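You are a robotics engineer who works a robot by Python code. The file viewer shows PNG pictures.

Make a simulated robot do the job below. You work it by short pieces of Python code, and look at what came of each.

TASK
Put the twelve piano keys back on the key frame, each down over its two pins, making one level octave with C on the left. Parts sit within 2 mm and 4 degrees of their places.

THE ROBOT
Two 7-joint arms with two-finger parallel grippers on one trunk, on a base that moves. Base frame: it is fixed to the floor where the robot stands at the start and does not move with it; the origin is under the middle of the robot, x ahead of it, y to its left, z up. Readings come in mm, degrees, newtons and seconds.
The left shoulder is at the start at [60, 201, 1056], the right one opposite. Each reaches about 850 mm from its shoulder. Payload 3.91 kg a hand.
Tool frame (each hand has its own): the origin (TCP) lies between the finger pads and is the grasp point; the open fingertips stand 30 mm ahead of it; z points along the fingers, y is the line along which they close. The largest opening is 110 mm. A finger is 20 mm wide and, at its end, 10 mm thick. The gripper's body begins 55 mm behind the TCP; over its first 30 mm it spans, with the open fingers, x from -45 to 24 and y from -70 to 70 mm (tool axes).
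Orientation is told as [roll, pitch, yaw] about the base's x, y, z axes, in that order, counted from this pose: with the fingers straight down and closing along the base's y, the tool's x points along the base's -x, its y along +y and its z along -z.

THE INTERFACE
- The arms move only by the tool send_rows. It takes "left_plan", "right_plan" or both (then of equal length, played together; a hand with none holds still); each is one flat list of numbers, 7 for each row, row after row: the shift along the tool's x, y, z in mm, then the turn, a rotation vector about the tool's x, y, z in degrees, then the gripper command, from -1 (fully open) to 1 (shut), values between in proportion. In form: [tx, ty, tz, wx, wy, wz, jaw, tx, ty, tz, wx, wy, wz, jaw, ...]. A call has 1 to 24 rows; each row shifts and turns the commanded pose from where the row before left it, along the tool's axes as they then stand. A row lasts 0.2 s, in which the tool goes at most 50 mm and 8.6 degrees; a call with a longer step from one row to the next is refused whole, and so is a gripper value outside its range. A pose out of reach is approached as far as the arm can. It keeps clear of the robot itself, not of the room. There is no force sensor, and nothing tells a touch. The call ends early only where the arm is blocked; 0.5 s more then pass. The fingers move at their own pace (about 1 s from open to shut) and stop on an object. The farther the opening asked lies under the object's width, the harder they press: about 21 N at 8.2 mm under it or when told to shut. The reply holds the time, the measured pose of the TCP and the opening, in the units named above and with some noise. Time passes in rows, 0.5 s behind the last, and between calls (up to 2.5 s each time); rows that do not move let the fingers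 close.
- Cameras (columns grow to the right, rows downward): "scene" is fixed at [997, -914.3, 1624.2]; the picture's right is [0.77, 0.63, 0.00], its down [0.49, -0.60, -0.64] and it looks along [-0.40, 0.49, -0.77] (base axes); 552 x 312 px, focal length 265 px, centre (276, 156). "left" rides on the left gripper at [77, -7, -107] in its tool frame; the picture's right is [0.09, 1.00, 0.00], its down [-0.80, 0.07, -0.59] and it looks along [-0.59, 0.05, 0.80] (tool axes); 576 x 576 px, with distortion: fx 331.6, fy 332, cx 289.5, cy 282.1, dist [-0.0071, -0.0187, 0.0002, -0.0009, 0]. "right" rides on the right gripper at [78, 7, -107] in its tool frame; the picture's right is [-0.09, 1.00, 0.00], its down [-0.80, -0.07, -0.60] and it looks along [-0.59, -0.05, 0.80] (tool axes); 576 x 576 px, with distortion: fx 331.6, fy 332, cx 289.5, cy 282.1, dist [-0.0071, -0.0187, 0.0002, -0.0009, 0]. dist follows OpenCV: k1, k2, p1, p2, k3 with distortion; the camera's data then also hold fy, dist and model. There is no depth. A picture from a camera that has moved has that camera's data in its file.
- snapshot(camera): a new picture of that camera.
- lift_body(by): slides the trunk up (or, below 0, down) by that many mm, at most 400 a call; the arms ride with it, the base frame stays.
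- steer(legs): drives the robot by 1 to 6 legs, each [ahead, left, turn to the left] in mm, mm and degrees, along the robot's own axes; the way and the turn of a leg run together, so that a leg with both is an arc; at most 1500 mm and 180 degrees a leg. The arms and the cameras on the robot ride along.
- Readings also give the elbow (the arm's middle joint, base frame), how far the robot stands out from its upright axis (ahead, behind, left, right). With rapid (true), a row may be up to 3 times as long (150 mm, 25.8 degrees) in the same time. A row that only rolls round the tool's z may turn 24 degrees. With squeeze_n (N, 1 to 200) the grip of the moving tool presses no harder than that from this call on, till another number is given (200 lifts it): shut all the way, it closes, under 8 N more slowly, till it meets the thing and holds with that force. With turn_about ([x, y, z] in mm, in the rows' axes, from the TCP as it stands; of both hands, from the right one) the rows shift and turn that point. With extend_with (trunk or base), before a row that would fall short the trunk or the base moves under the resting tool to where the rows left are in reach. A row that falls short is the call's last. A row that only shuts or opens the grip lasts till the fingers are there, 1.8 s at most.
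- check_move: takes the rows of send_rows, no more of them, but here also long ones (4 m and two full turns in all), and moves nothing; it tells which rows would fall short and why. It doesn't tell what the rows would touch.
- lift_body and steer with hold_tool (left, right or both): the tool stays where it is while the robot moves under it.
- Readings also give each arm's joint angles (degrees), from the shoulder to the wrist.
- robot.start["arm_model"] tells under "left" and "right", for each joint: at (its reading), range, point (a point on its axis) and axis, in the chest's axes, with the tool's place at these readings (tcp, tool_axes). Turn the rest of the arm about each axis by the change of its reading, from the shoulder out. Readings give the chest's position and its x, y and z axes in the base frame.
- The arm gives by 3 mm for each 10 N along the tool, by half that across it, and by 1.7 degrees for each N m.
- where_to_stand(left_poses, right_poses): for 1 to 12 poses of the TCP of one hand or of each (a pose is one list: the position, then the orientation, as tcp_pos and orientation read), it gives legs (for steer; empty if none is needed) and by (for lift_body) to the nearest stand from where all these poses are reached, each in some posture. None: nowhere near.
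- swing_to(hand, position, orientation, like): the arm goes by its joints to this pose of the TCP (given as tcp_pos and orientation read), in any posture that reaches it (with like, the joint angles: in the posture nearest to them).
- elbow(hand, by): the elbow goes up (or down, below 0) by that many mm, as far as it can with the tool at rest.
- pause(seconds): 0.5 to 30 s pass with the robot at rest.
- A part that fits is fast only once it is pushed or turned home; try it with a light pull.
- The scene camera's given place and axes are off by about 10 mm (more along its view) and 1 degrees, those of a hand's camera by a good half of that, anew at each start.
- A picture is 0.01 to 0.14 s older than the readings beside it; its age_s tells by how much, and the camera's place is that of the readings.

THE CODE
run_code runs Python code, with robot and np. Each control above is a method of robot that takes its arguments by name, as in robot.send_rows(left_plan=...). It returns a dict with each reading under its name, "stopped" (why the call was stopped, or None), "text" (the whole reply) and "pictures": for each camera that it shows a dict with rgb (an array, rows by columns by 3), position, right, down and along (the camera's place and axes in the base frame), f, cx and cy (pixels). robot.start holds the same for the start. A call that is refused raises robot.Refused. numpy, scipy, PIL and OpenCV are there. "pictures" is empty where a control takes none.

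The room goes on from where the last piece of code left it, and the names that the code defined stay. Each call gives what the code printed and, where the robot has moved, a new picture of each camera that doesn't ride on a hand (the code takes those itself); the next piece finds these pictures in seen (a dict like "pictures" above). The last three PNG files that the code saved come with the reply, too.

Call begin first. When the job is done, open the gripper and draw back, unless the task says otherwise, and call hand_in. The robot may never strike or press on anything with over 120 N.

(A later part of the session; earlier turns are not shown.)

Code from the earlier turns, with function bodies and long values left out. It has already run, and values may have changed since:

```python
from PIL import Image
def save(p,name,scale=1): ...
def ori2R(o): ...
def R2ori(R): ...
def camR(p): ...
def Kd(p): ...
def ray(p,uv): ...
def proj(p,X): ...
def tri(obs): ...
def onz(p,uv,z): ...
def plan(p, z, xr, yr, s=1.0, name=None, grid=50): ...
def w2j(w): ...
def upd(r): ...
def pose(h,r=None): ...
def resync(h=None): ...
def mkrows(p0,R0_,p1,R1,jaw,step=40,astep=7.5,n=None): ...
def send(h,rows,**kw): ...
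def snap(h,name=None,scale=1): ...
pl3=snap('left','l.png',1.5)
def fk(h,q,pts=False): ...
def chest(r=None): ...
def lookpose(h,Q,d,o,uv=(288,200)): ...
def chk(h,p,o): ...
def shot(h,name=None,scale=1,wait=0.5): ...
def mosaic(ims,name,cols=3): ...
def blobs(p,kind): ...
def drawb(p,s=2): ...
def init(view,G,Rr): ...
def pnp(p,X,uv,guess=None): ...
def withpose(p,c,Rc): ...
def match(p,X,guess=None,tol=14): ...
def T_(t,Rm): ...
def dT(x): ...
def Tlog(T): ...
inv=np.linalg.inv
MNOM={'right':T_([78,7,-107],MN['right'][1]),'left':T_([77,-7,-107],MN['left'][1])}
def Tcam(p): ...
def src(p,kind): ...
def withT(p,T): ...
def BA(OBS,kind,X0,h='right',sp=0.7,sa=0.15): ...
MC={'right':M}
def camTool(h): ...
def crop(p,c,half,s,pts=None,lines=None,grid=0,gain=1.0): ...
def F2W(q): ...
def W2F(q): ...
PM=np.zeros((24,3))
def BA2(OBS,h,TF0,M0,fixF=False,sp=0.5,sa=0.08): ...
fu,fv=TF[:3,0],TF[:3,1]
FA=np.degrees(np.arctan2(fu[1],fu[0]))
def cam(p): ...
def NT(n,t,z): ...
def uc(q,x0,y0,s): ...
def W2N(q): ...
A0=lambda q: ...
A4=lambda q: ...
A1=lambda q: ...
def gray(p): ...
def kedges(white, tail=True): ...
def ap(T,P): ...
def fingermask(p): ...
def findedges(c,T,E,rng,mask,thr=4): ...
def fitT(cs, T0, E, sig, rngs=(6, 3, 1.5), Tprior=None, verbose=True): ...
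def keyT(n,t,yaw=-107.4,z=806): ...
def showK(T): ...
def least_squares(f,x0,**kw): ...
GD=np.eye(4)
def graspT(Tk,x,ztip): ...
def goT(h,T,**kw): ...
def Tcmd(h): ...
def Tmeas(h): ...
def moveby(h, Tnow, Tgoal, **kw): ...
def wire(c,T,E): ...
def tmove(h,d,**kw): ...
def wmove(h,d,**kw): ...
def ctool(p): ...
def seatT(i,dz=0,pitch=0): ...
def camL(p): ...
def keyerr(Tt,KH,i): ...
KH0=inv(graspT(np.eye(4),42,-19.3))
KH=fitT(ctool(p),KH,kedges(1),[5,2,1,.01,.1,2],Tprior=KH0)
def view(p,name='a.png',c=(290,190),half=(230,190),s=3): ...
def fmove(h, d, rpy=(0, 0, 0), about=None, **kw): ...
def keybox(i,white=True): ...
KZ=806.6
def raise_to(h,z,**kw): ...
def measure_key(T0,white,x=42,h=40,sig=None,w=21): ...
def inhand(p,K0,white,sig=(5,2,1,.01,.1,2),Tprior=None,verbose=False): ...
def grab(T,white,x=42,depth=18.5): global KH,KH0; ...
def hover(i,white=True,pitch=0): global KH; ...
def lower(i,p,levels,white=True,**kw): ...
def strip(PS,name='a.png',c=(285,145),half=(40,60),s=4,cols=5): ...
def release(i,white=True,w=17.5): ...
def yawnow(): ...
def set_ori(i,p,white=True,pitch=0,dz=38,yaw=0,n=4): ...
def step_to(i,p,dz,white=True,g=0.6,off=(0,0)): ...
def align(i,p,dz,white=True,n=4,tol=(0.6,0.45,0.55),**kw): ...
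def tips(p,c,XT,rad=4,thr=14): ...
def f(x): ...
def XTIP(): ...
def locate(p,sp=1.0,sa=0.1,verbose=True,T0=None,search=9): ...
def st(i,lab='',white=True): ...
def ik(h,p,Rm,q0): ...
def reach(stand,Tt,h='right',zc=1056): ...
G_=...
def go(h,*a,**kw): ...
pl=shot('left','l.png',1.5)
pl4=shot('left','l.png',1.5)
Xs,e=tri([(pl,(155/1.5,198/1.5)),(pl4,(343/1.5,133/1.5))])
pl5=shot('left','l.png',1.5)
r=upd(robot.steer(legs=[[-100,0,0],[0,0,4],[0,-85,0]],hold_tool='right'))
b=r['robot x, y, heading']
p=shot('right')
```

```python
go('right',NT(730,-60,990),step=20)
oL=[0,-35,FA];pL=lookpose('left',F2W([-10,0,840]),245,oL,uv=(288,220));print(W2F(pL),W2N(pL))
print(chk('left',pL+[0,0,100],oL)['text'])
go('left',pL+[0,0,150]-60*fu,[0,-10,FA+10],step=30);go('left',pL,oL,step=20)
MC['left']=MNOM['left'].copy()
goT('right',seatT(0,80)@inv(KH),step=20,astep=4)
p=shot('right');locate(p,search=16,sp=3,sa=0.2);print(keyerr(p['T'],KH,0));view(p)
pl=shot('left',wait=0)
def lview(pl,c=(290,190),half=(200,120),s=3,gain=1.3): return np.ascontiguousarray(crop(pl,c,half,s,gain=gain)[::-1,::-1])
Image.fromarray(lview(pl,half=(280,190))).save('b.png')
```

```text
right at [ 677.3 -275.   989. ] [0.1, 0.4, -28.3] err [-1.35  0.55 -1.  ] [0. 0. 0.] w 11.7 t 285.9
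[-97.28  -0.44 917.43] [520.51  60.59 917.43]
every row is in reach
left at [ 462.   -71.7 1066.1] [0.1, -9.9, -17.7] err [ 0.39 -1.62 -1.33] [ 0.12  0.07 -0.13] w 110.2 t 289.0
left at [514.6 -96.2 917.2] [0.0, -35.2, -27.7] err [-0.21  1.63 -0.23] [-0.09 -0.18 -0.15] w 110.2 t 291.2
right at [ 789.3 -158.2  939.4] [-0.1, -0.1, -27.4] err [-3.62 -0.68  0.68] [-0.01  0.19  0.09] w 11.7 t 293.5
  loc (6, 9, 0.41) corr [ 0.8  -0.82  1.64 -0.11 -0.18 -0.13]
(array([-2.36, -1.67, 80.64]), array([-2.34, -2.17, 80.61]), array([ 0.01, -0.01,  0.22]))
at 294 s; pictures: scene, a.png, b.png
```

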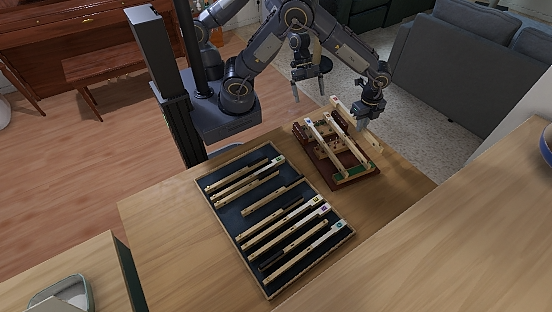

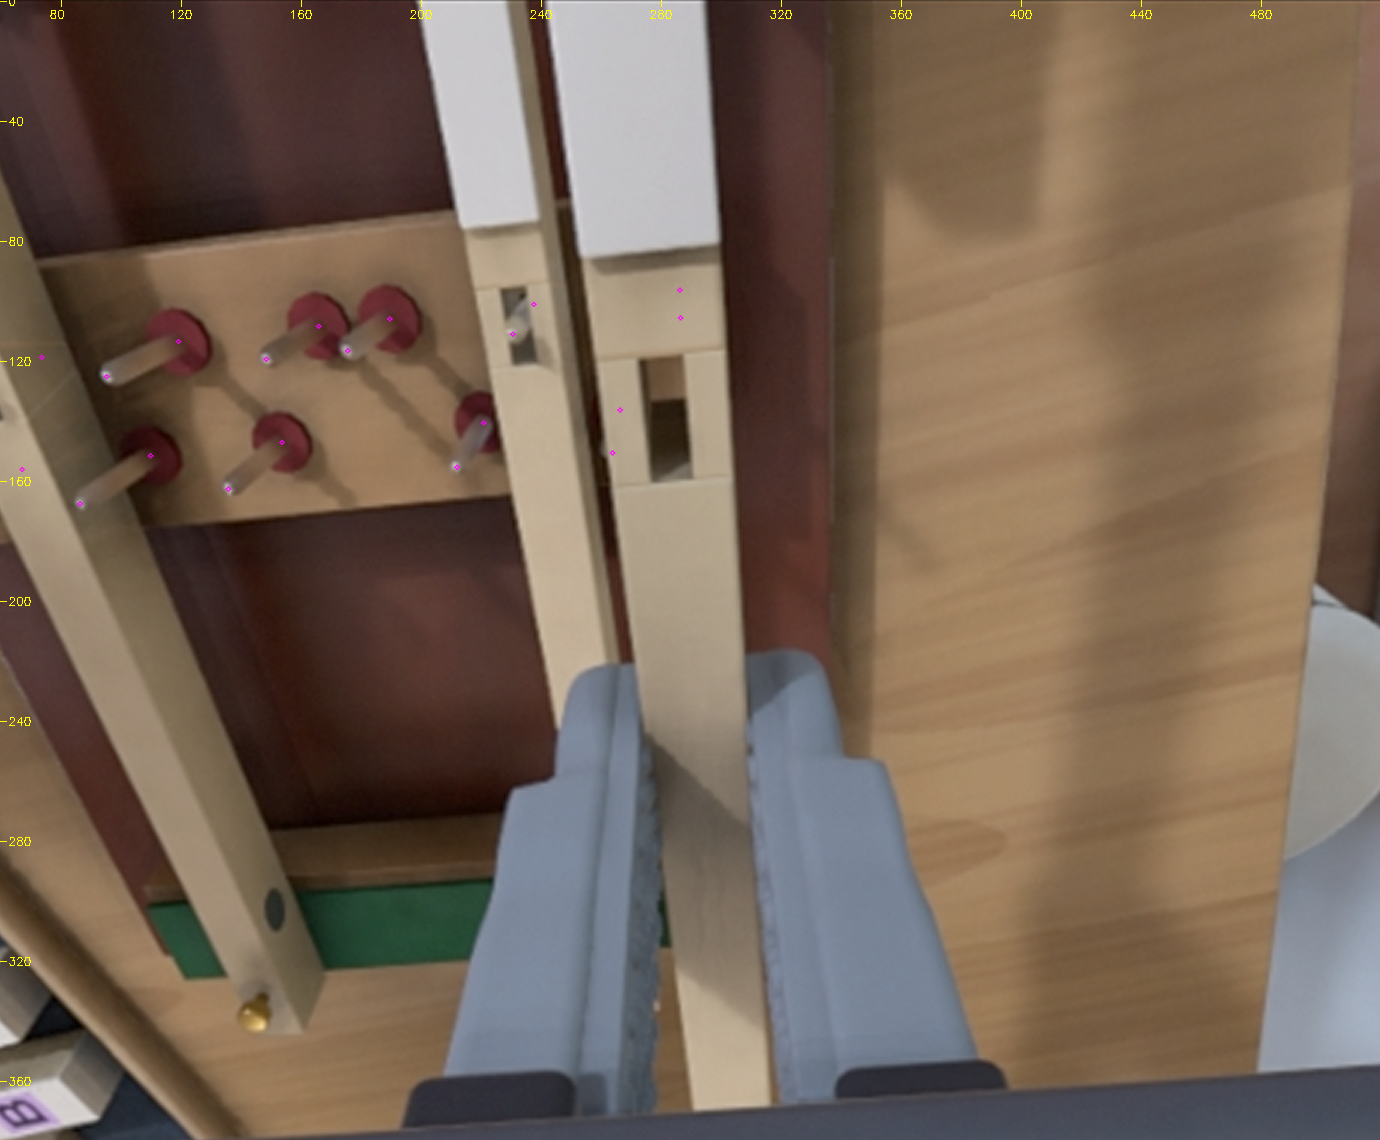

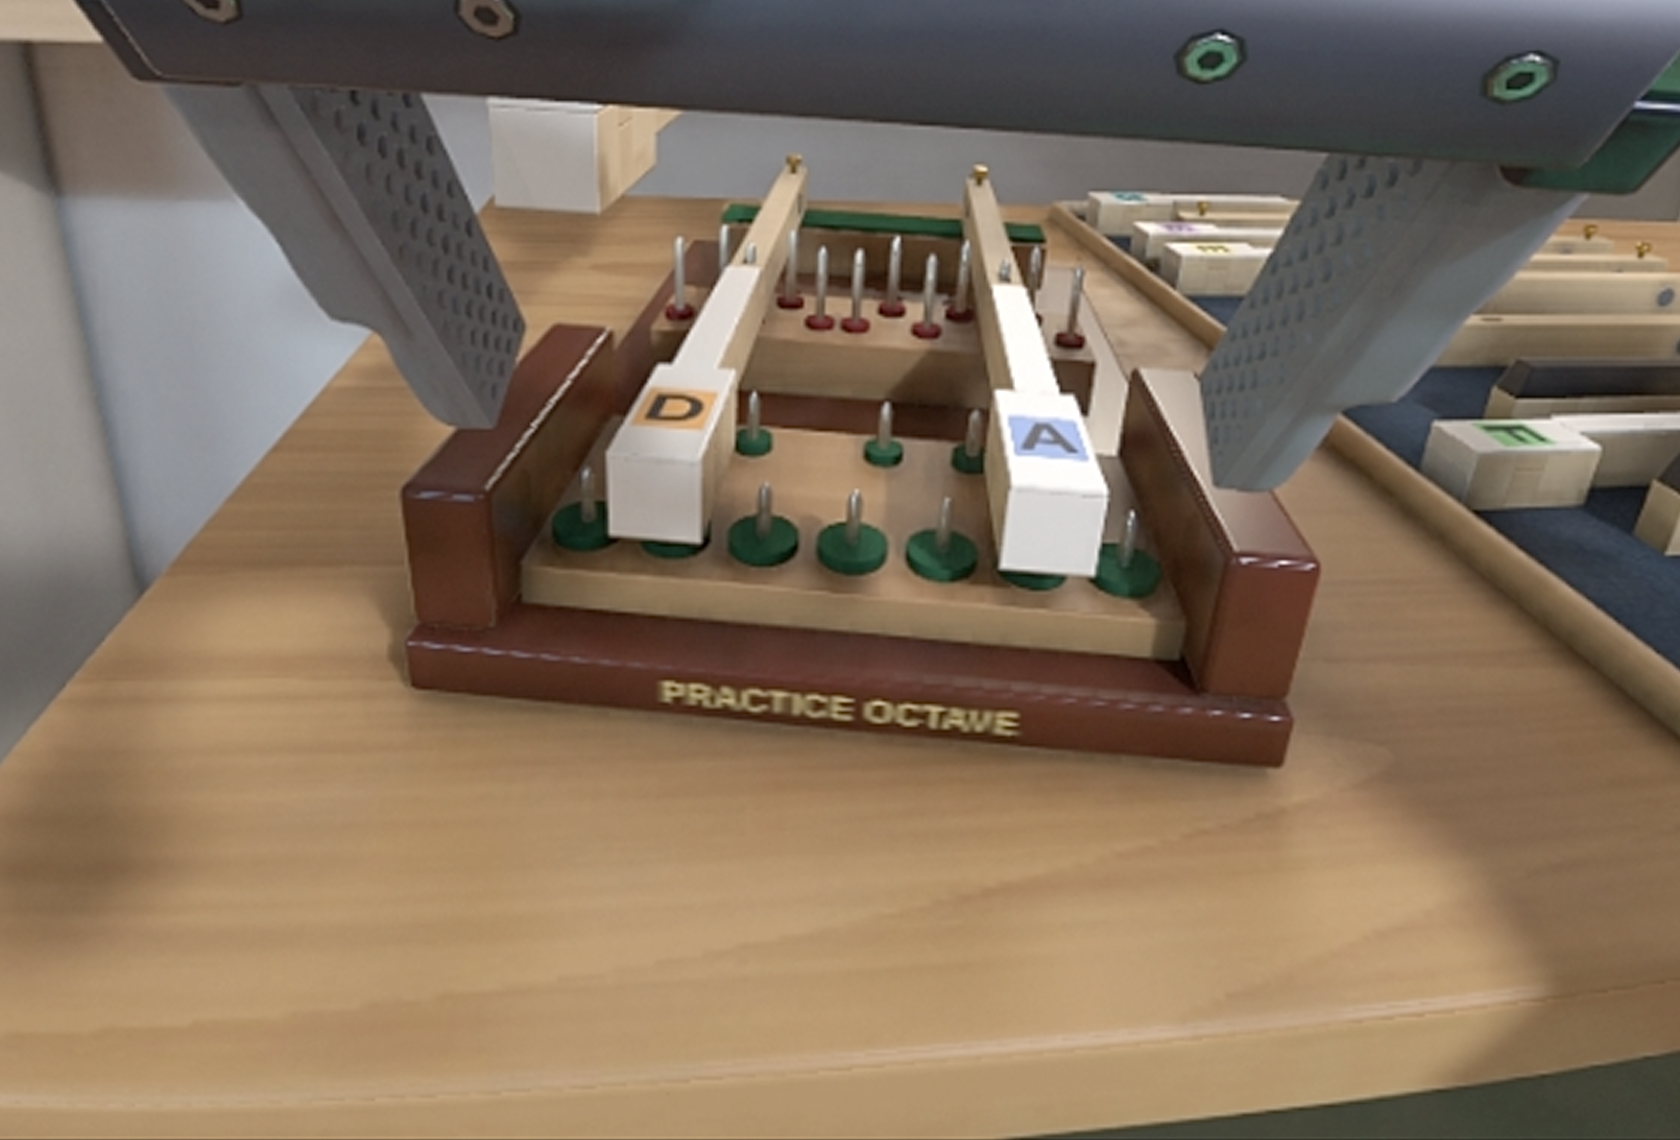

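```python
_st=st
def st(i,lab='',white=True):
    p=_st(i,lab,white);p['L']=snap('left');return p
moveby('right',p['T'],seatT(0,40)@inv(KH),step=10,quiet=True);p=st(0,'40')
p=set_ori(0,p);p=align(0,p,32)
ok,PS=lower(0,p,[26]);p=PS[-1]
def both(PS,i,name='a.png',rc=(285,145),cols=2):
    ims=[]
    for q in PS:
        u=proj(q['L'],F2W([-10,PM[i,1],845]))
        ims.append(np.hstack([crop(q,rc,(30,45),4,gain=1.4),lview(q['L'],u,(80,45),4)]))
    mosaic(ims,name,cols)
both(PS,0)
```

```text
40 hole [-0.15 -0.33 39.7 ] front -0.66 39.89 rpy [-0.08  0.08  0.14] | c-t [-2.48  1.68  0.29] slip [-0.03  0.12  0.02 -0.12] w 11.7 (5, 8, 0.51)
ori hole [ 0.57  0.7  37.54] front 1.48 37.54 rpy [ 0.4   0.02 -0.34] | c-t [-1.89  1.49 -0.17] slip [ 0.02  0.11 -0.15 -0.12] w 11.7 (5, 8, 0.35)
ori hole [ 0.51  0.66 38.03] front 0.96 37.05 rpy [-0.13 -0.43 -0.13] | c-t [-1.81  0.99  0.19] slip [ 0.04  0.1  -0.17 -0.12] w 11.7 (5, 8, 0.39)
ori hole [ 0.2  -0.08 37.75] front -0.76 38.06 rpy [-0.02  0.13  0.3 ] | c-t [-1.62  1.03 -0.27] slip [ 0.01  0.11 -0.1  -0.12] w 11.7 (5, 6, 0.33)
ori hole [-0.46  0.02 38.27] front 0.40 38.52 rpy [-0.15  0.1  -0.16] | c-t [-2.1   1.04 -0.04] slip [-0.04  0.12  0.04 -0.11] w 11.7 (5, 9, 0.43)
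32.0 hole [ 0.62  0.28 31.61] front 0.47 31.89 rpy [-0.21  0.11 -0.08] | c-t [-1.29  0.67 -0.44] slip [ 0.02  0.11 -0.12 -0.12] w 11.7 (5, 8, 0.33)
33.0 hole [ 0.13  0.16 33.34] front 0.47 33.60 rpy [-0.2   0.11 -0.13] | c-t [-1.41  0.67 -0.1 ] slip [-0.06  0.13  0.08 -0.11] w 11.7 (5, 8, 0.38)
26 hole [ 0.58  0.51 25.75] front 0.85 26.02 rpy [-0.16  0.11 -0.14] | c-t [-0.9   0.28 -0.35] slip [ 0.02  0.11 -0.11 -0.12] w 11.7 (5, 8, 0.36)
at 306 s; pictures: scene, a.png
```

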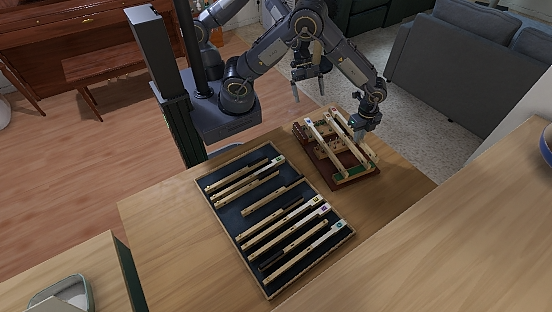

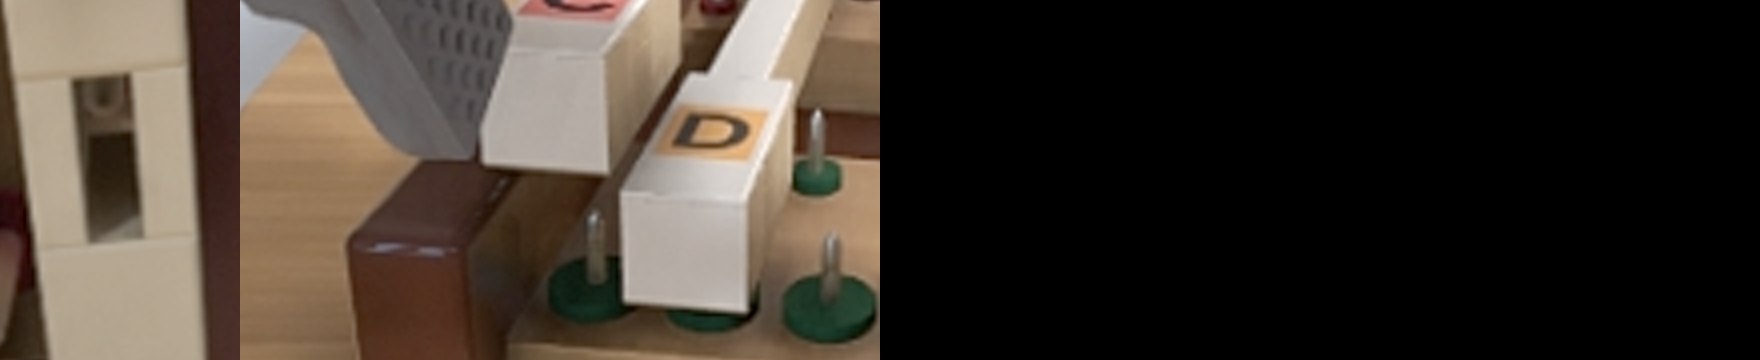

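```python
ok,PS=lower(0,p,[20,14,8,4,0.3]);p=PS[-1];both(PS,0)
```

```text
20 hole [ 0.23 -0.41 20.07] front -0.09 20.40 rpy [-0.19  0.13 -0.14] | c-t [-0.97  0.95 -0.3 ] slip [ 0.09  0.08 -0.43 -0.12] w 11.7 (5, 8, 0.37)
14 hole [-0.    0.33 14.32] front 0.56 14.57 rpy [-0.18  0.1  -0.1 ] | c-t [-1.12  0.36  0.05] slip [-0.06  0.14  0.23 -0.11] w 11.7 (6, 6, 0.36)
8 hole [-0.22 -0.44  8.17] front -0.04 8.37 rpy [-0.14  0.08 -0.17] | c-t [-1.35  1.06  0.24] slip [ 0.07  0.09 -0.32 -0.11] w 11.7 (6, 7, 0.47)
4 hole [-0.21  0.03  3.83] front 0.36 4.07 rpy [-0.18  0.1  -0.14] | c-t [-1.43  0.74  0.05] slip [ 0.05  0.08 -0.28 -0.12] w 11.7 (6, 7, 0.3)
0.3 hole [-0.65  0.34 -0.14] front 0.44 0.60 rpy [-0.2   0.31 -0.04] | c-t [-1.84  0.33 -0.56] slip [ 0.11  0.04 -0.3  -0.07] w 11.7 (6, 7, 0.34)
at 313 s; pictures: scene, a.png
```

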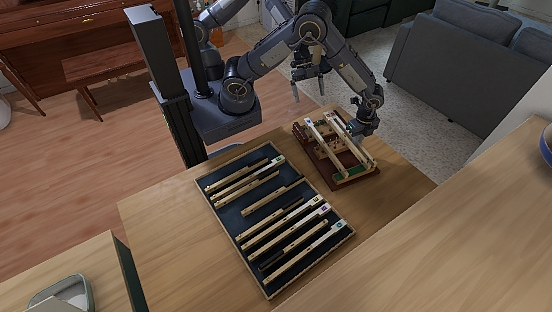

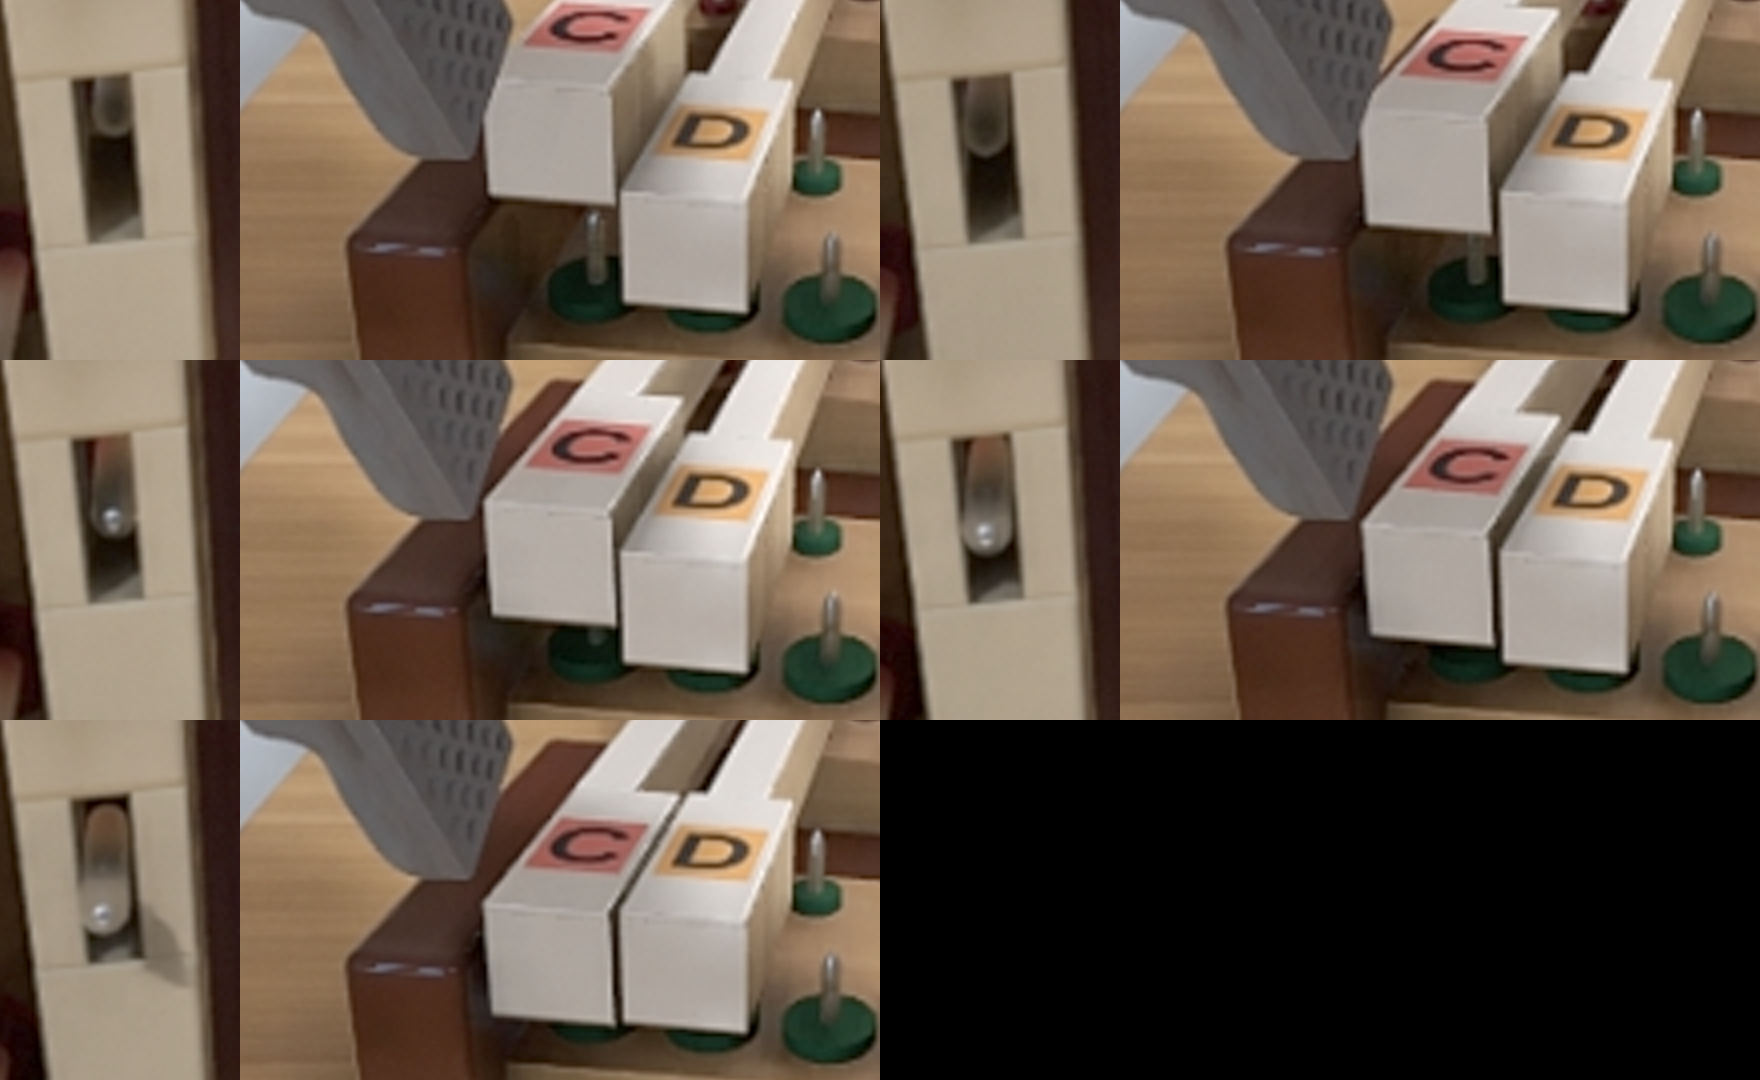

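```python
p=release(0);both([p],0,'b.png',cols=1)
raise_to('right',990)
go('right',NT(850,-340,1020),[0,-15,-17.4],w=110);pa=shot('right')
go('right',NT(900,-340,1130),[0,0,-17.4]);pb=shot('right')
mosaic([crop(q,(288,200),(288,200),1.5,grid=40) for q in (pa,pb)],'a.png',2)
```

```text
rel hole [-0.28  0.43 -0.47] front 0.53 -0.19 rpy [ 0.21  0.13 -0.04] | c-t [-1.58  0.49 -0.74] slip [-0.12  0.05  0.1   0.03] w 17.8 (5, 7, 0.53)
settled [-0.36  0.39 -0.38  0.21  0.1  -0.02]
right at [ 708.8 -578.5 1021. ] [-0.2, -15.2, -17.1] err [-0.63  0.13  1.  ] [-0.24 -0.13  0.25] w 110.2 t 319.3
right at [ 756.6 -592.8 1131.6] [-0.1, 0.2, -17.3] err [-0.54  0.78  1.6 ] [-0.04  0.22  0.1 ] w 110.2 t 321.1
at 322 s; pictures: scene, b.png, a.png
```

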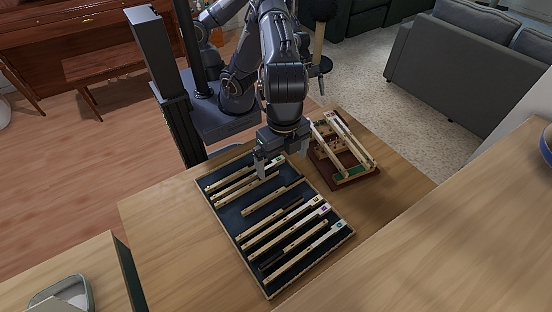

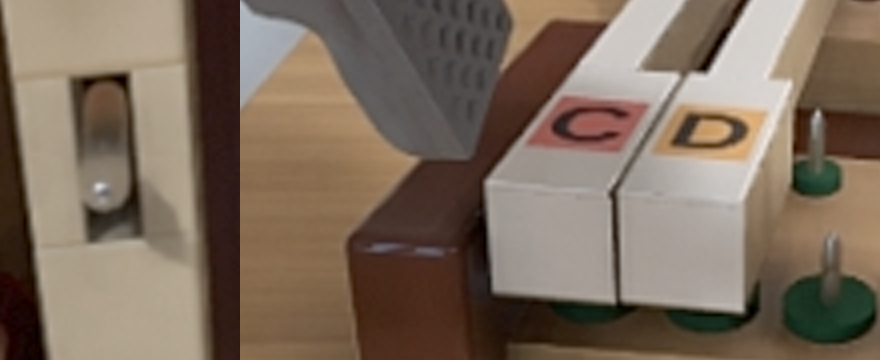

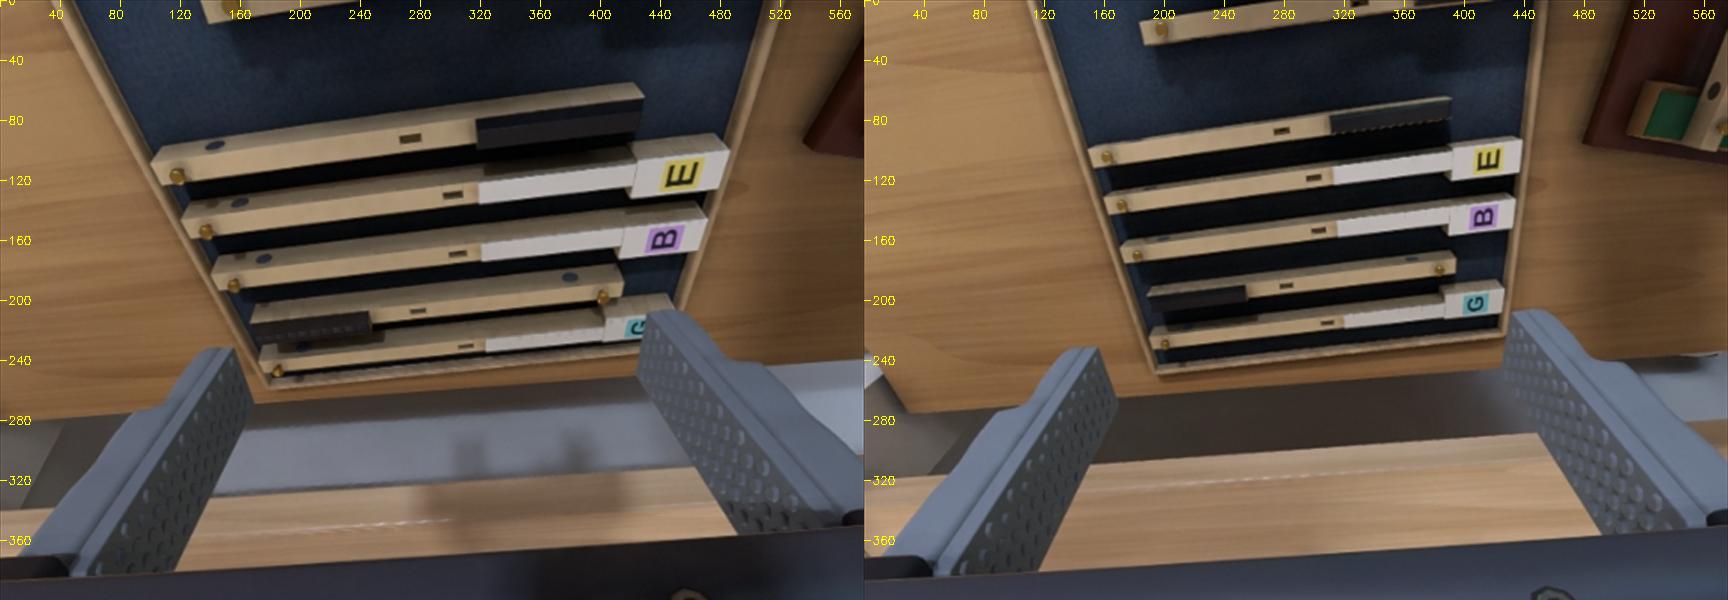

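```python
for nm,ua,ub in (('low',(300,322),(300,299)),('top',(280,347),(280,317))):
    ca,cb=cam(pa),cam(pb);oa,ob=W2N(ca['position']),W2N(cb['position']);va,vb=W2N(ray(ca,ua)),W2N(ray(cb,ub))
    s_=np.linalg.solve(np.array([[va[0],-vb[0]],[va[2],-vb[2]]]),[ob[0]-oa[0],ob[2]-oa[2]]);print(nm,oa+s_[0]*va,ob+s_[1]*vb)
KT={}
for nm,ua,ub in (('b8',(273,92),(279,87)),('E',(302,129.5),(300,118)),('B',(305,168.5),(303,153.5)),('b11',(279,206.5),(281.5,190)),('G',(310,230.5),(309,215))):
    Xx,e=tri([(ca,ua),(cb,ub)]);s0=W2N(onz(cb,ub,KZ));print(nm,W2N(Xx),s0);KT[nm]=keyT(s0[0],s0[1],74.4 if nm=='b11' else -105.6,KZ)
KT['F']=keyT(694.5,-336.3,-105.6,KZ);KT['b2']=keyT(651,-358,-105.6,KZ);KT['b4']=keyT(725.5,-355.6,-105.6,KZ)
```

```text
low [1120.69 -345.28  873.77] [1120.69 -344.98  873.77]
top [1121.36 -371.2   906.51] [1121.36 -372.17  906.51]
b8 [ 873.87 -349.34  804.87] [ 873.74 -348.62  806.6 ]
E [ 907.21 -327.95  805.41] [ 906.99 -327.82  806.6 ]
B [ 947.77 -327.01  803.73] [ 946.98 -326.94  806.6 ]
b11 [ 991.34 -357.78  804.43] [ 990.51 -357.84  806.6 ]
G [1029.64 -324.47  805.34] [1029.04 -323.97  806.6 ]
at 322 s; pictures: none, as the robot has not moved
```

```python
def fetch(nm,white=True,x=42,depth=18.5):
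    T0=KT[nm];raise_to('right',960)
    Tg=graspT(T0,x,110);goT('right',Tg,w=21,quiet=True)
    T,p=measure_key(T0,white,x)
    d=Tlog(inv(T0)@T)
    if np.abs(d[:2]).max()>4 or abs(d[5])>1:
        Image.fromarray(crop(p,(290,180),(150,180),2.5,lines=wire(cam(p),T,kedges(white)),gain=1.2)).save('a.png');raise RuntimeError('fit off')
    ok,PS=grab(T,white,x,depth)
    if not ok: strip(PS,half=(100,140),s=2);raise RuntimeError('slip')
def hover(i,white=True,pitch=0):
    global KH
    goT('right',seatT(i,80,pitch)@inv(KH),step=20,astep=4,quiet=True)
    p=st(i,'80',white)
    moveby('right',p['T'],seatT(i,40,pitch)@inv(KH),step=10,quiet=True)
    p=st(i,'40',white);K=p['KH']
    KH=KH@dT(0.6*Tlog(inv(KH)@K)*[0,1,0,0,0,1])
    return p
fetch('B');p=hover(11);p=set_ori(11,p,n=3);p=align(11,p,32)
ok,PS=lower(11,p,[26]);p=PS[-1];both(PS,11,cols=1)
```

```text
edges 0:41/0.32 1:41/0.33 2:7/0.13 3:7/0.05 4:5/-0.08 5:5/-0.09 6:6/0.17 7:6/0.33 mad 0.30
key [ 946.86 -328.42  806.6    -0.     -0.   -105.62]
before close [41.24 -0.58 10.47  0.2  -0.22 -0.4 ]
  edges 0:9/0.06 1:18/0.04 2:7/0.36 3:7/0.41 4:5/-0.21 5:5/-0.18 6:4/-0.04 7:5/0.05 mad 0.11
closed [41.32  0.12 10.75  0.   -0.21 -0.15] 12.1
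lift 5 [-0.01  0.02  0.01 -0.   -0.   -0.03] 12.1
lift 15 [ 0.02  0.03 -0.17  0.   -0.01 -0.07] 12.1
up [ 0.01  0.06 -0.13 -0.    0.01 -0.07] 12.1
80 hole [-0.65  0.52 79.82] front 0.47 79.12 rpy [ 0.16 -0.3   0.02] | c-t [-0.83 -0.44  0.04] slip [ 0.02  0.06 -0.44  0.03] w 12.1 (6, 9, 0.45)
40 hole [-0.44 -1.38 39.04] front -1.46 39.15 rpy [-0.45  0.07  0.03] | c-t [-1.23  0.64 -0.99] slip [ 0.1   0.07 -0.49 -0.  ] w 12.1 (5, 7, 0.28)
ori hole [-1.01 -0.1  38.22] front -0.22 38.53 rpy [0.2  0.13 0.05] | c-t [-2.16  0.83 -0.86] slip [ 0.15  0.03 -0.57 -0.04] w 12.1 (5, 9, 0.44)
32.0 hole [ 0.01 -0.24 32.45] front -0.49 32.64 rpy [0.19 0.07 0.11] | c-t [-1.78  0.98 -0.37] slip [ 0.12  0.05 -0.53 -0.03] w 12.1 (5, 8, 0.31)
26 hole [-0.29 -0.59 25.58] front -0.81 25.77 rpy [0.2  0.08 0.1 ] | c-t [-2.07  1.45 -0.8 ] slip [ 0.13  0.05 -0.51 -0.04] w 12.1 (5, 6, 0.4)
at 347 s; pictures: scene, a.png
```

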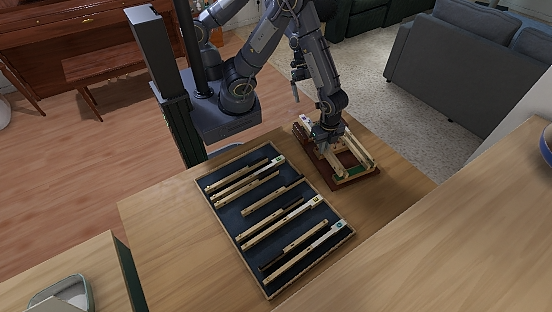

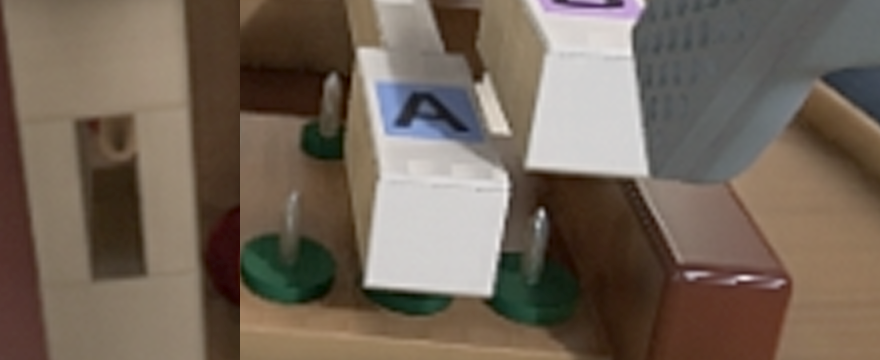

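```python
ok,PS=lower(11,p,[20,14,8,4,0.3]);p=PS[-1]
if ok: PS.append(release(11))
both(PS,11)
```

```text
20 hole [-0.    0.35 19.82] front 0.05 20.19 rpy [0.18 0.15 0.13] | c-t [-1.87  0.75 -1.04] slip [ 0.09  0.06 -0.42 -0.06] w 12.1 (5, 5, 0.28)
14 hole [-0.37  0.4  14.36] front 0.10 14.61 rpy [0.13 0.1  0.13] | c-t [-2.27  0.51 -0.64] slip [ 0.06  0.05 -0.35 -0.05] w 12.1 (5, 3, 0.28)
8 hole [0.84 0.42 7.58] front -0.00 7.82 rpy [0.21 0.1  0.18] | c-t [-1.23  0.32 -1.05] slip [ 0.05  0.06 -0.32 -0.05] w 12.1 (5, 6, 0.41)
4 hole [ 0.4  -0.22  3.44] front -0.67 3.62 rpy [0.18 0.07 0.2 ] | c-t [-1.3   0.74 -1.6 ] slip [ 0.05  0.06 -0.33 -0.06] w 12.1 (4, 5, 0.26)
0.3 hole [-0.22  0.14  0.67] front -0.15 0.80 rpy [0.17 0.05 0.12] | c-t [-1.75  0.53 -1.21] slip [-0.02  0.07 -0.16 -0.06] w 12.1 (4, 6, 0.37)
rel hole [-0.41 -0.08  0.7 ] front -0.55 1.16 rpy [0.08 0.2  0.2 ] | c-t [-1.85  0.63 -1.29] slip [ 0.24 -0.21 -1.53 -0.15] w 17.9 (4, 5, 0.36)
settled [-0.09 -0.31 -0.83  0.08  0.25  0.06]
at 357 s; pictures: scene, a.png
```

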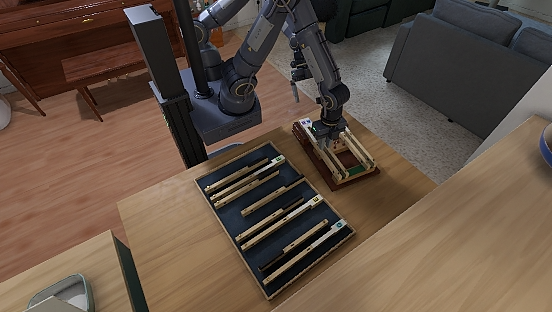

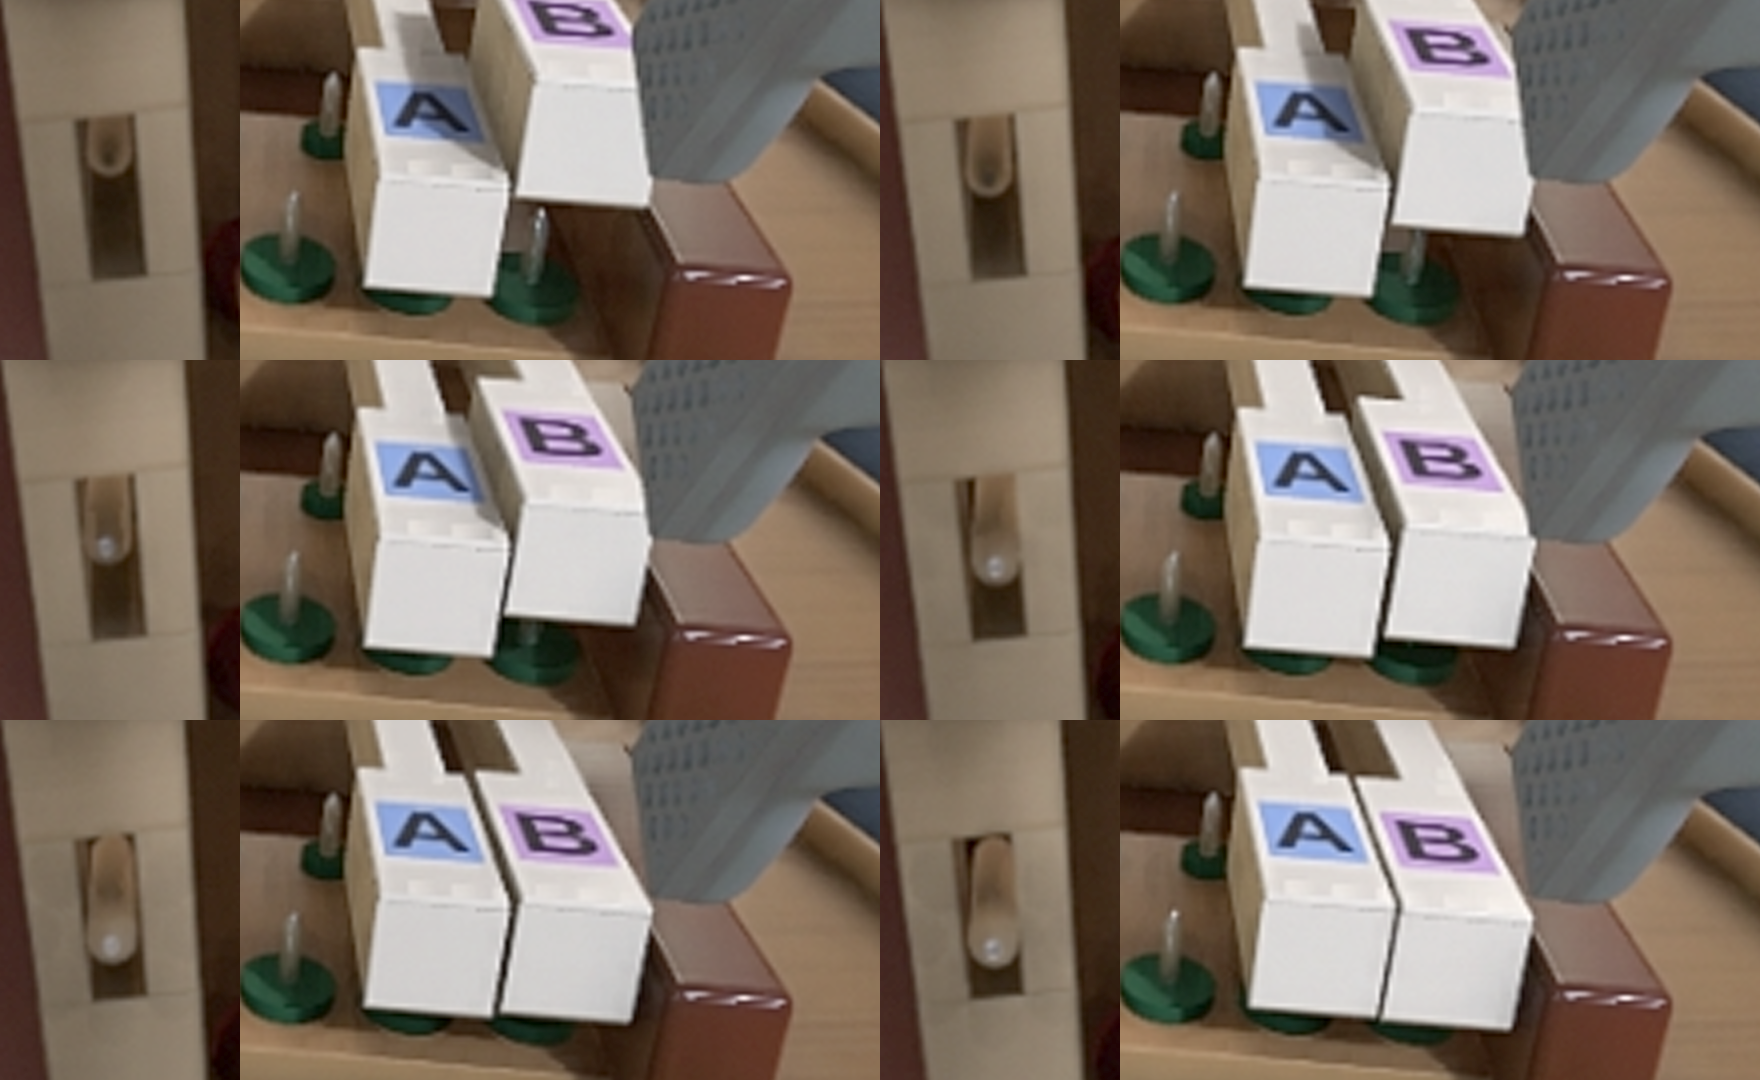

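```python
fetch('E');p=hover(4);p=set_ori(4,p,n=3);p=align(4,p,32)
ok,PS=lower(4,p,[26]);p=PS[-1];both(PS,4,cols=1)
```

```text
edges 0:41/0.27 1:41/0.30 2:7/0.13 3:7/-0.02 4:5/-0.02 5:5/0.01 6:5/0.20 7:6/0.32 mad 0.26
key [ 906.27 -328.87  806.6    -0.     -0.   -105.56]
before close [42.62 -0.4  10.75  0.   -0.24 -0.22]
  edges 0:9/0.04 1:18/0.03 2:7/0.34 3:7/0.33 4:5/-0.24 5:5/-0.22 6:4/-0.08 7:4/-0.01 mad 0.15
closed [43.46  0.16 11.12  0.   -0.23 -0.01] 11.8
lift 5 [ 0.    0.01 -0.02 -0.    0.   -0.02] 11.8
lift 15 [ 0.04  0.02 -0.23 -0.    0.01 -0.04] 11.8
up [ 0.04  0.04 -0.25 -0.    0.01 -0.03] 11.8
80 hole [-3.04 -0.75 79.05] front -0.68 78.57 rpy [ 0.01 -0.21 -0.03] | c-t [-3.16  0.77 -0.79] slip [ 0.02  0.01 -0.37  0.01] w 11.8 (4, 10, 0.62)
40 hole [ 0.82 -1.01 39.23] front -1.62 38.98 rpy [-0.18 -0.11  0.26] | c-t [-2.4   1.46 -1.49] slip [ 0.02  0.02 -0.37 -0.04] w 11.8 (4, 11, 0.57)
ori hole [ 0.08  0.36 37.88] front 0.15 37.82 rpy [-0.2  -0.02  0.09] | c-t [-2.33  0.92 -1.59] slip [ 0.03  0.01 -0.39 -0.03] w 11.8 (5, 11, 0.68)
ori hole [ 0.2   0.91 38.26] front 1.15 38.55 rpy [-0.1   0.13 -0.1 ] | c-t [-2.07  0.19 -1.43] slip [ 0.03  0.02 -0.37 -0.03] w 11.8 (4, 10, 0.66)
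ori hole [-0.44  0.22 37.9 ] front 0.50 37.99 rpy [ 0.25  0.03 -0.12] | c-t [-2.57  0.51 -1.53] slip [ 0.06  0.02 -0.5  -0.05] w 11.8 (4, 11, 0.71)
32.0 hole [-0.5   0.1  32.33] front 0.51 32.45 rpy [ 0.29  0.05 -0.18] | c-t [-2.89  0.57 -1.21] slip [ 0.1   0.02 -0.57 -0.06] w 11.8 (4, 10, 0.74)
26 hole [-0.7  -0.15 25.77] front 0.25 25.87 rpy [ 0.28  0.04 -0.17] | c-t [-3.32  0.77 -1.43] slip [ 0.09  0.03 -0.52 -0.07] w 11.8 (5, 9, 0.65)
at 387 s; pictures: scene, a.png
```

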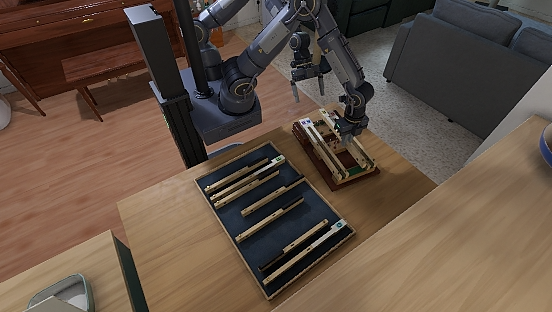

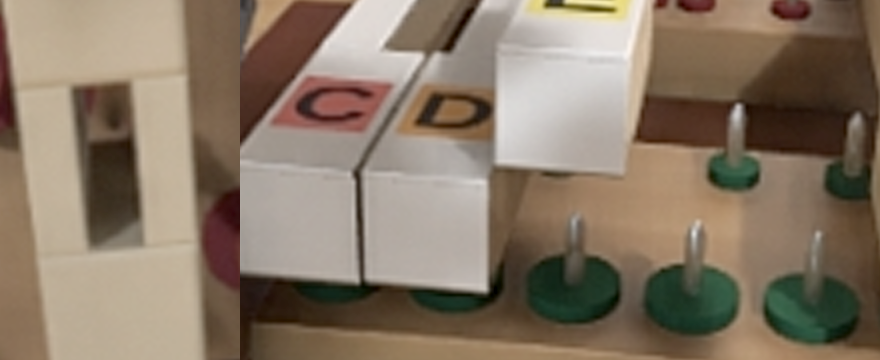

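```python
ok,PS=lower(4,p,[21,16],off=(0,-0.4));p=PS[-1];both(PS,4)
```

```text
21 hole [ 0.44 -0.08 20.78] front 0.54 20.66 rpy [ 0.3  -0.06 -0.27] | c-t [-2.55  0.67 -1.56] slip [ 0.07  0.03 -0.46 -0.07] w 11.8 (4, 8, 0.48)
16 hole [ 0.7  -0.44 16.31] front -0.17 16.34 rpy [ 0.29  0.01 -0.11] | c-t [-2.05  0.75 -1.31] slip [ 0.06  0.04 -0.42 -0.09] w 11.8 (4, 9, 0.66)
at 389 s; pictures: scene, a.png
```

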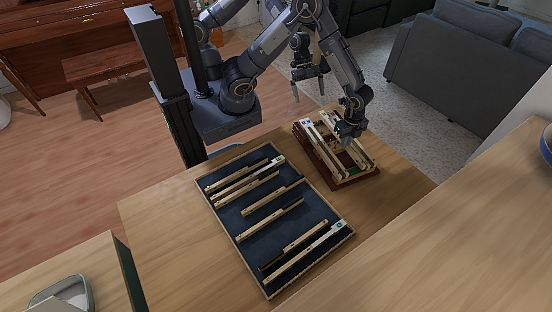

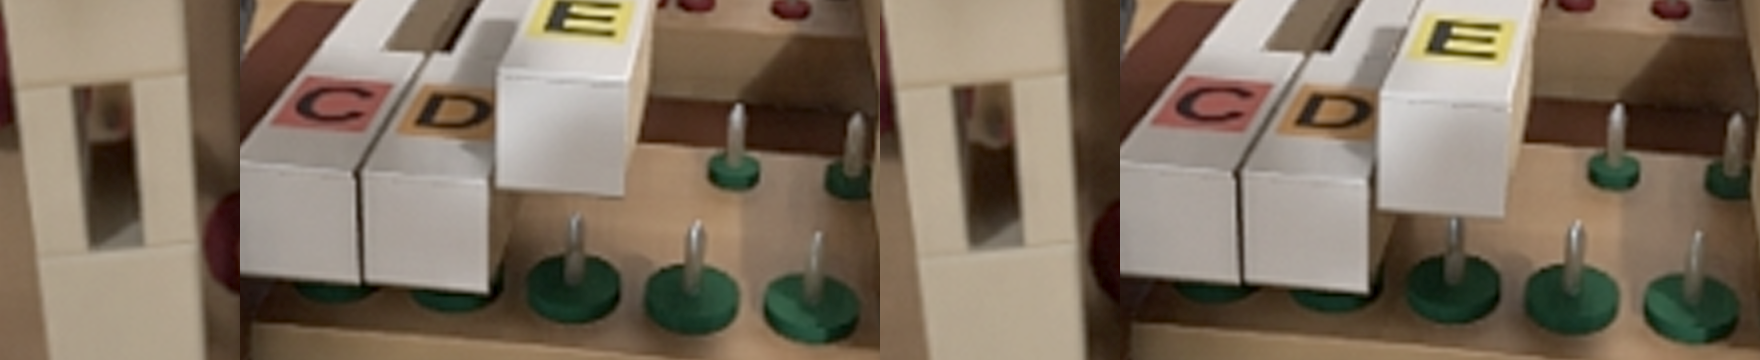

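```python
ok,PS=lower(4,p,[9,4,0.0]);p=PS[-1]
if ok: PS.append(release(4))
both(PS,4)
```

```text
9 hole [ 0.27 -0.36  9.22] front -0.06 9.32 rpy [ 0.31  0.03 -0.13] | c-t [-2.15  0.9  -1.11] slip [ 0.01  0.07 -0.21 -0.1 ] w 11.8 (5, 10, 0.61)
4 hole [0.26 0.18 3.48] front 0.54 3.64 rpy [ 0.29  0.06 -0.15] | c-t [-2.02  0.53 -1.65] slip [-0.01  0.08 -0.12 -0.1 ] w 11.8 (5, 10, 0.85)
0.0 hole [ 0.59 -0.08  1.11] front 0.15 1.29 rpy [ 0.31  0.07 -0.1 ] | c-t [-1.57  0.67 -0.55] slip [-0.02  0.08 -0.12 -0.1 ] w 11.8 (5, 11, 0.77)
rel hole [ 0.42 -0.23  0.86] front -0.02 1.15 rpy [ 0.23  0.12 -0.09] | c-t [-1.71  0.76 -0.83] slip [-0.55 -0.   -1.45 -0.09] w 17.9 (5, 10, 0.54)
settled [-0.08 -0.31 -0.59  0.23  0.1  -0.18]
at 396 s; pictures: scene, a.png
```

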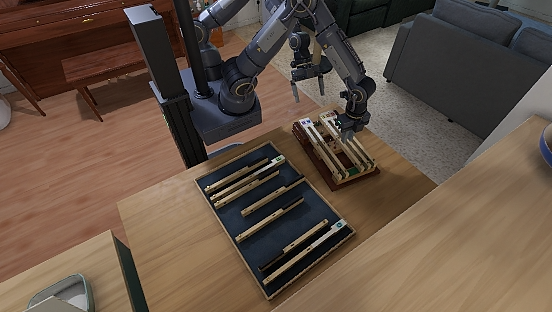

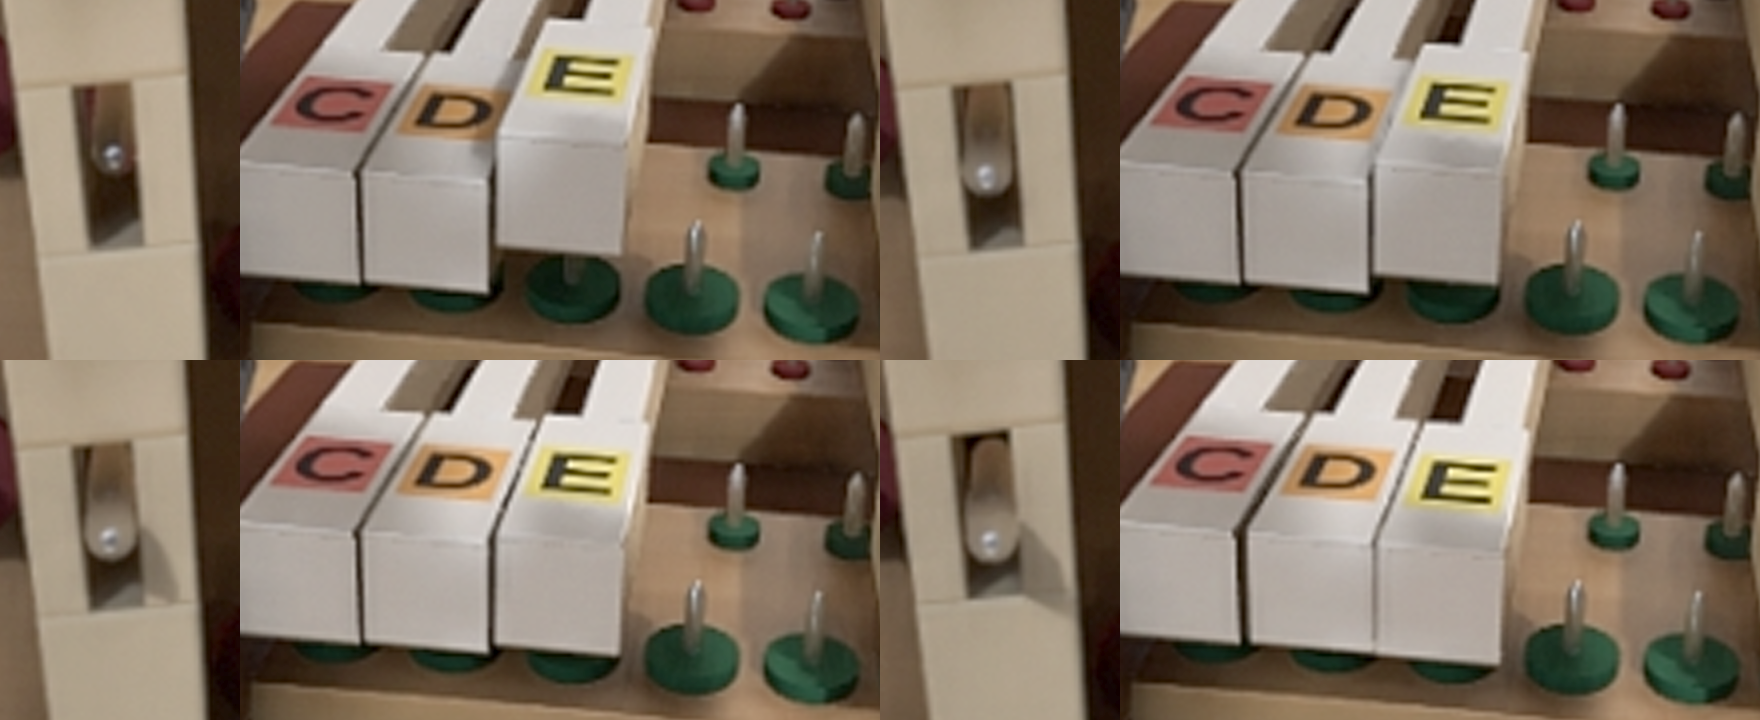

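```python
raise_to('right',960)
print(chk('right',graspT(KT['F'],42,-8)[:3,3],[0,0,-105.6])['text'])
fetch('F',depth=7.5)
p=shot('right',wait=2);print(Tlog(KH@GD),Tlog(inv(KH)@inhand(p,KH,1,Tprior=KH0)))
print(Tlog(inhand(p,KH,1,sig=(5,2,2,.01,3,2),verbose=True)@GD))
Image.fromarray(crop(p,(290,190),(150,190),2.5,lines=wire(ctool(p),KH,kedges(1)),gain=1.2)).save('a.png')
```

```text
every row is in reach
  edges 0:41/0.26 1:41/0.28 2:7/0.05 3:7/0.05 4:5/-0.61 5:5/-0.31 6:6/0.36 7:6/0.39 mad 0.27
key [ 694.48 -335.13  806.6    -0.     -0.   -105.61]
before close [42.35 -0.69 20.71  0.   -0.02  0.09]
  edges 0:11/-0.04 1:22/0.01 2:7/0.34 3:7/0.64 4:5/-0.27 5:5/-0.17 6:4/0.08 7:4/0.11 mad 0.10
closed [43.37  0.28 21.5   0.   -0.01  0.07] 11.9
lift 5 [ 0.01  0.01 -0.06 -0.    0.   -0.01] 11.9
lift 15 [ 0.05  0.01 -0.23  0.    0.   -0.02] 11.9
up [ 0.02 -0.01 -0.24  0.   -0.   -0.04] 11.9
[43.35  0.27 21.75 -0.   -0.01  0.11] [ 0.01  0.01 -0.06 -0.    0.    0.  ]
  edges 0:11/-0.02 1:16/-0.02 2:7/0.29 3:7/0.42 4:5/-0.14 5:5/-0.07 6:4/-0.02 7:4/0.11 mad 0.12
[43.34  0.27 21.79 -0.    0.88  0.17]
at 413 s; pictures: scene, a.png
```

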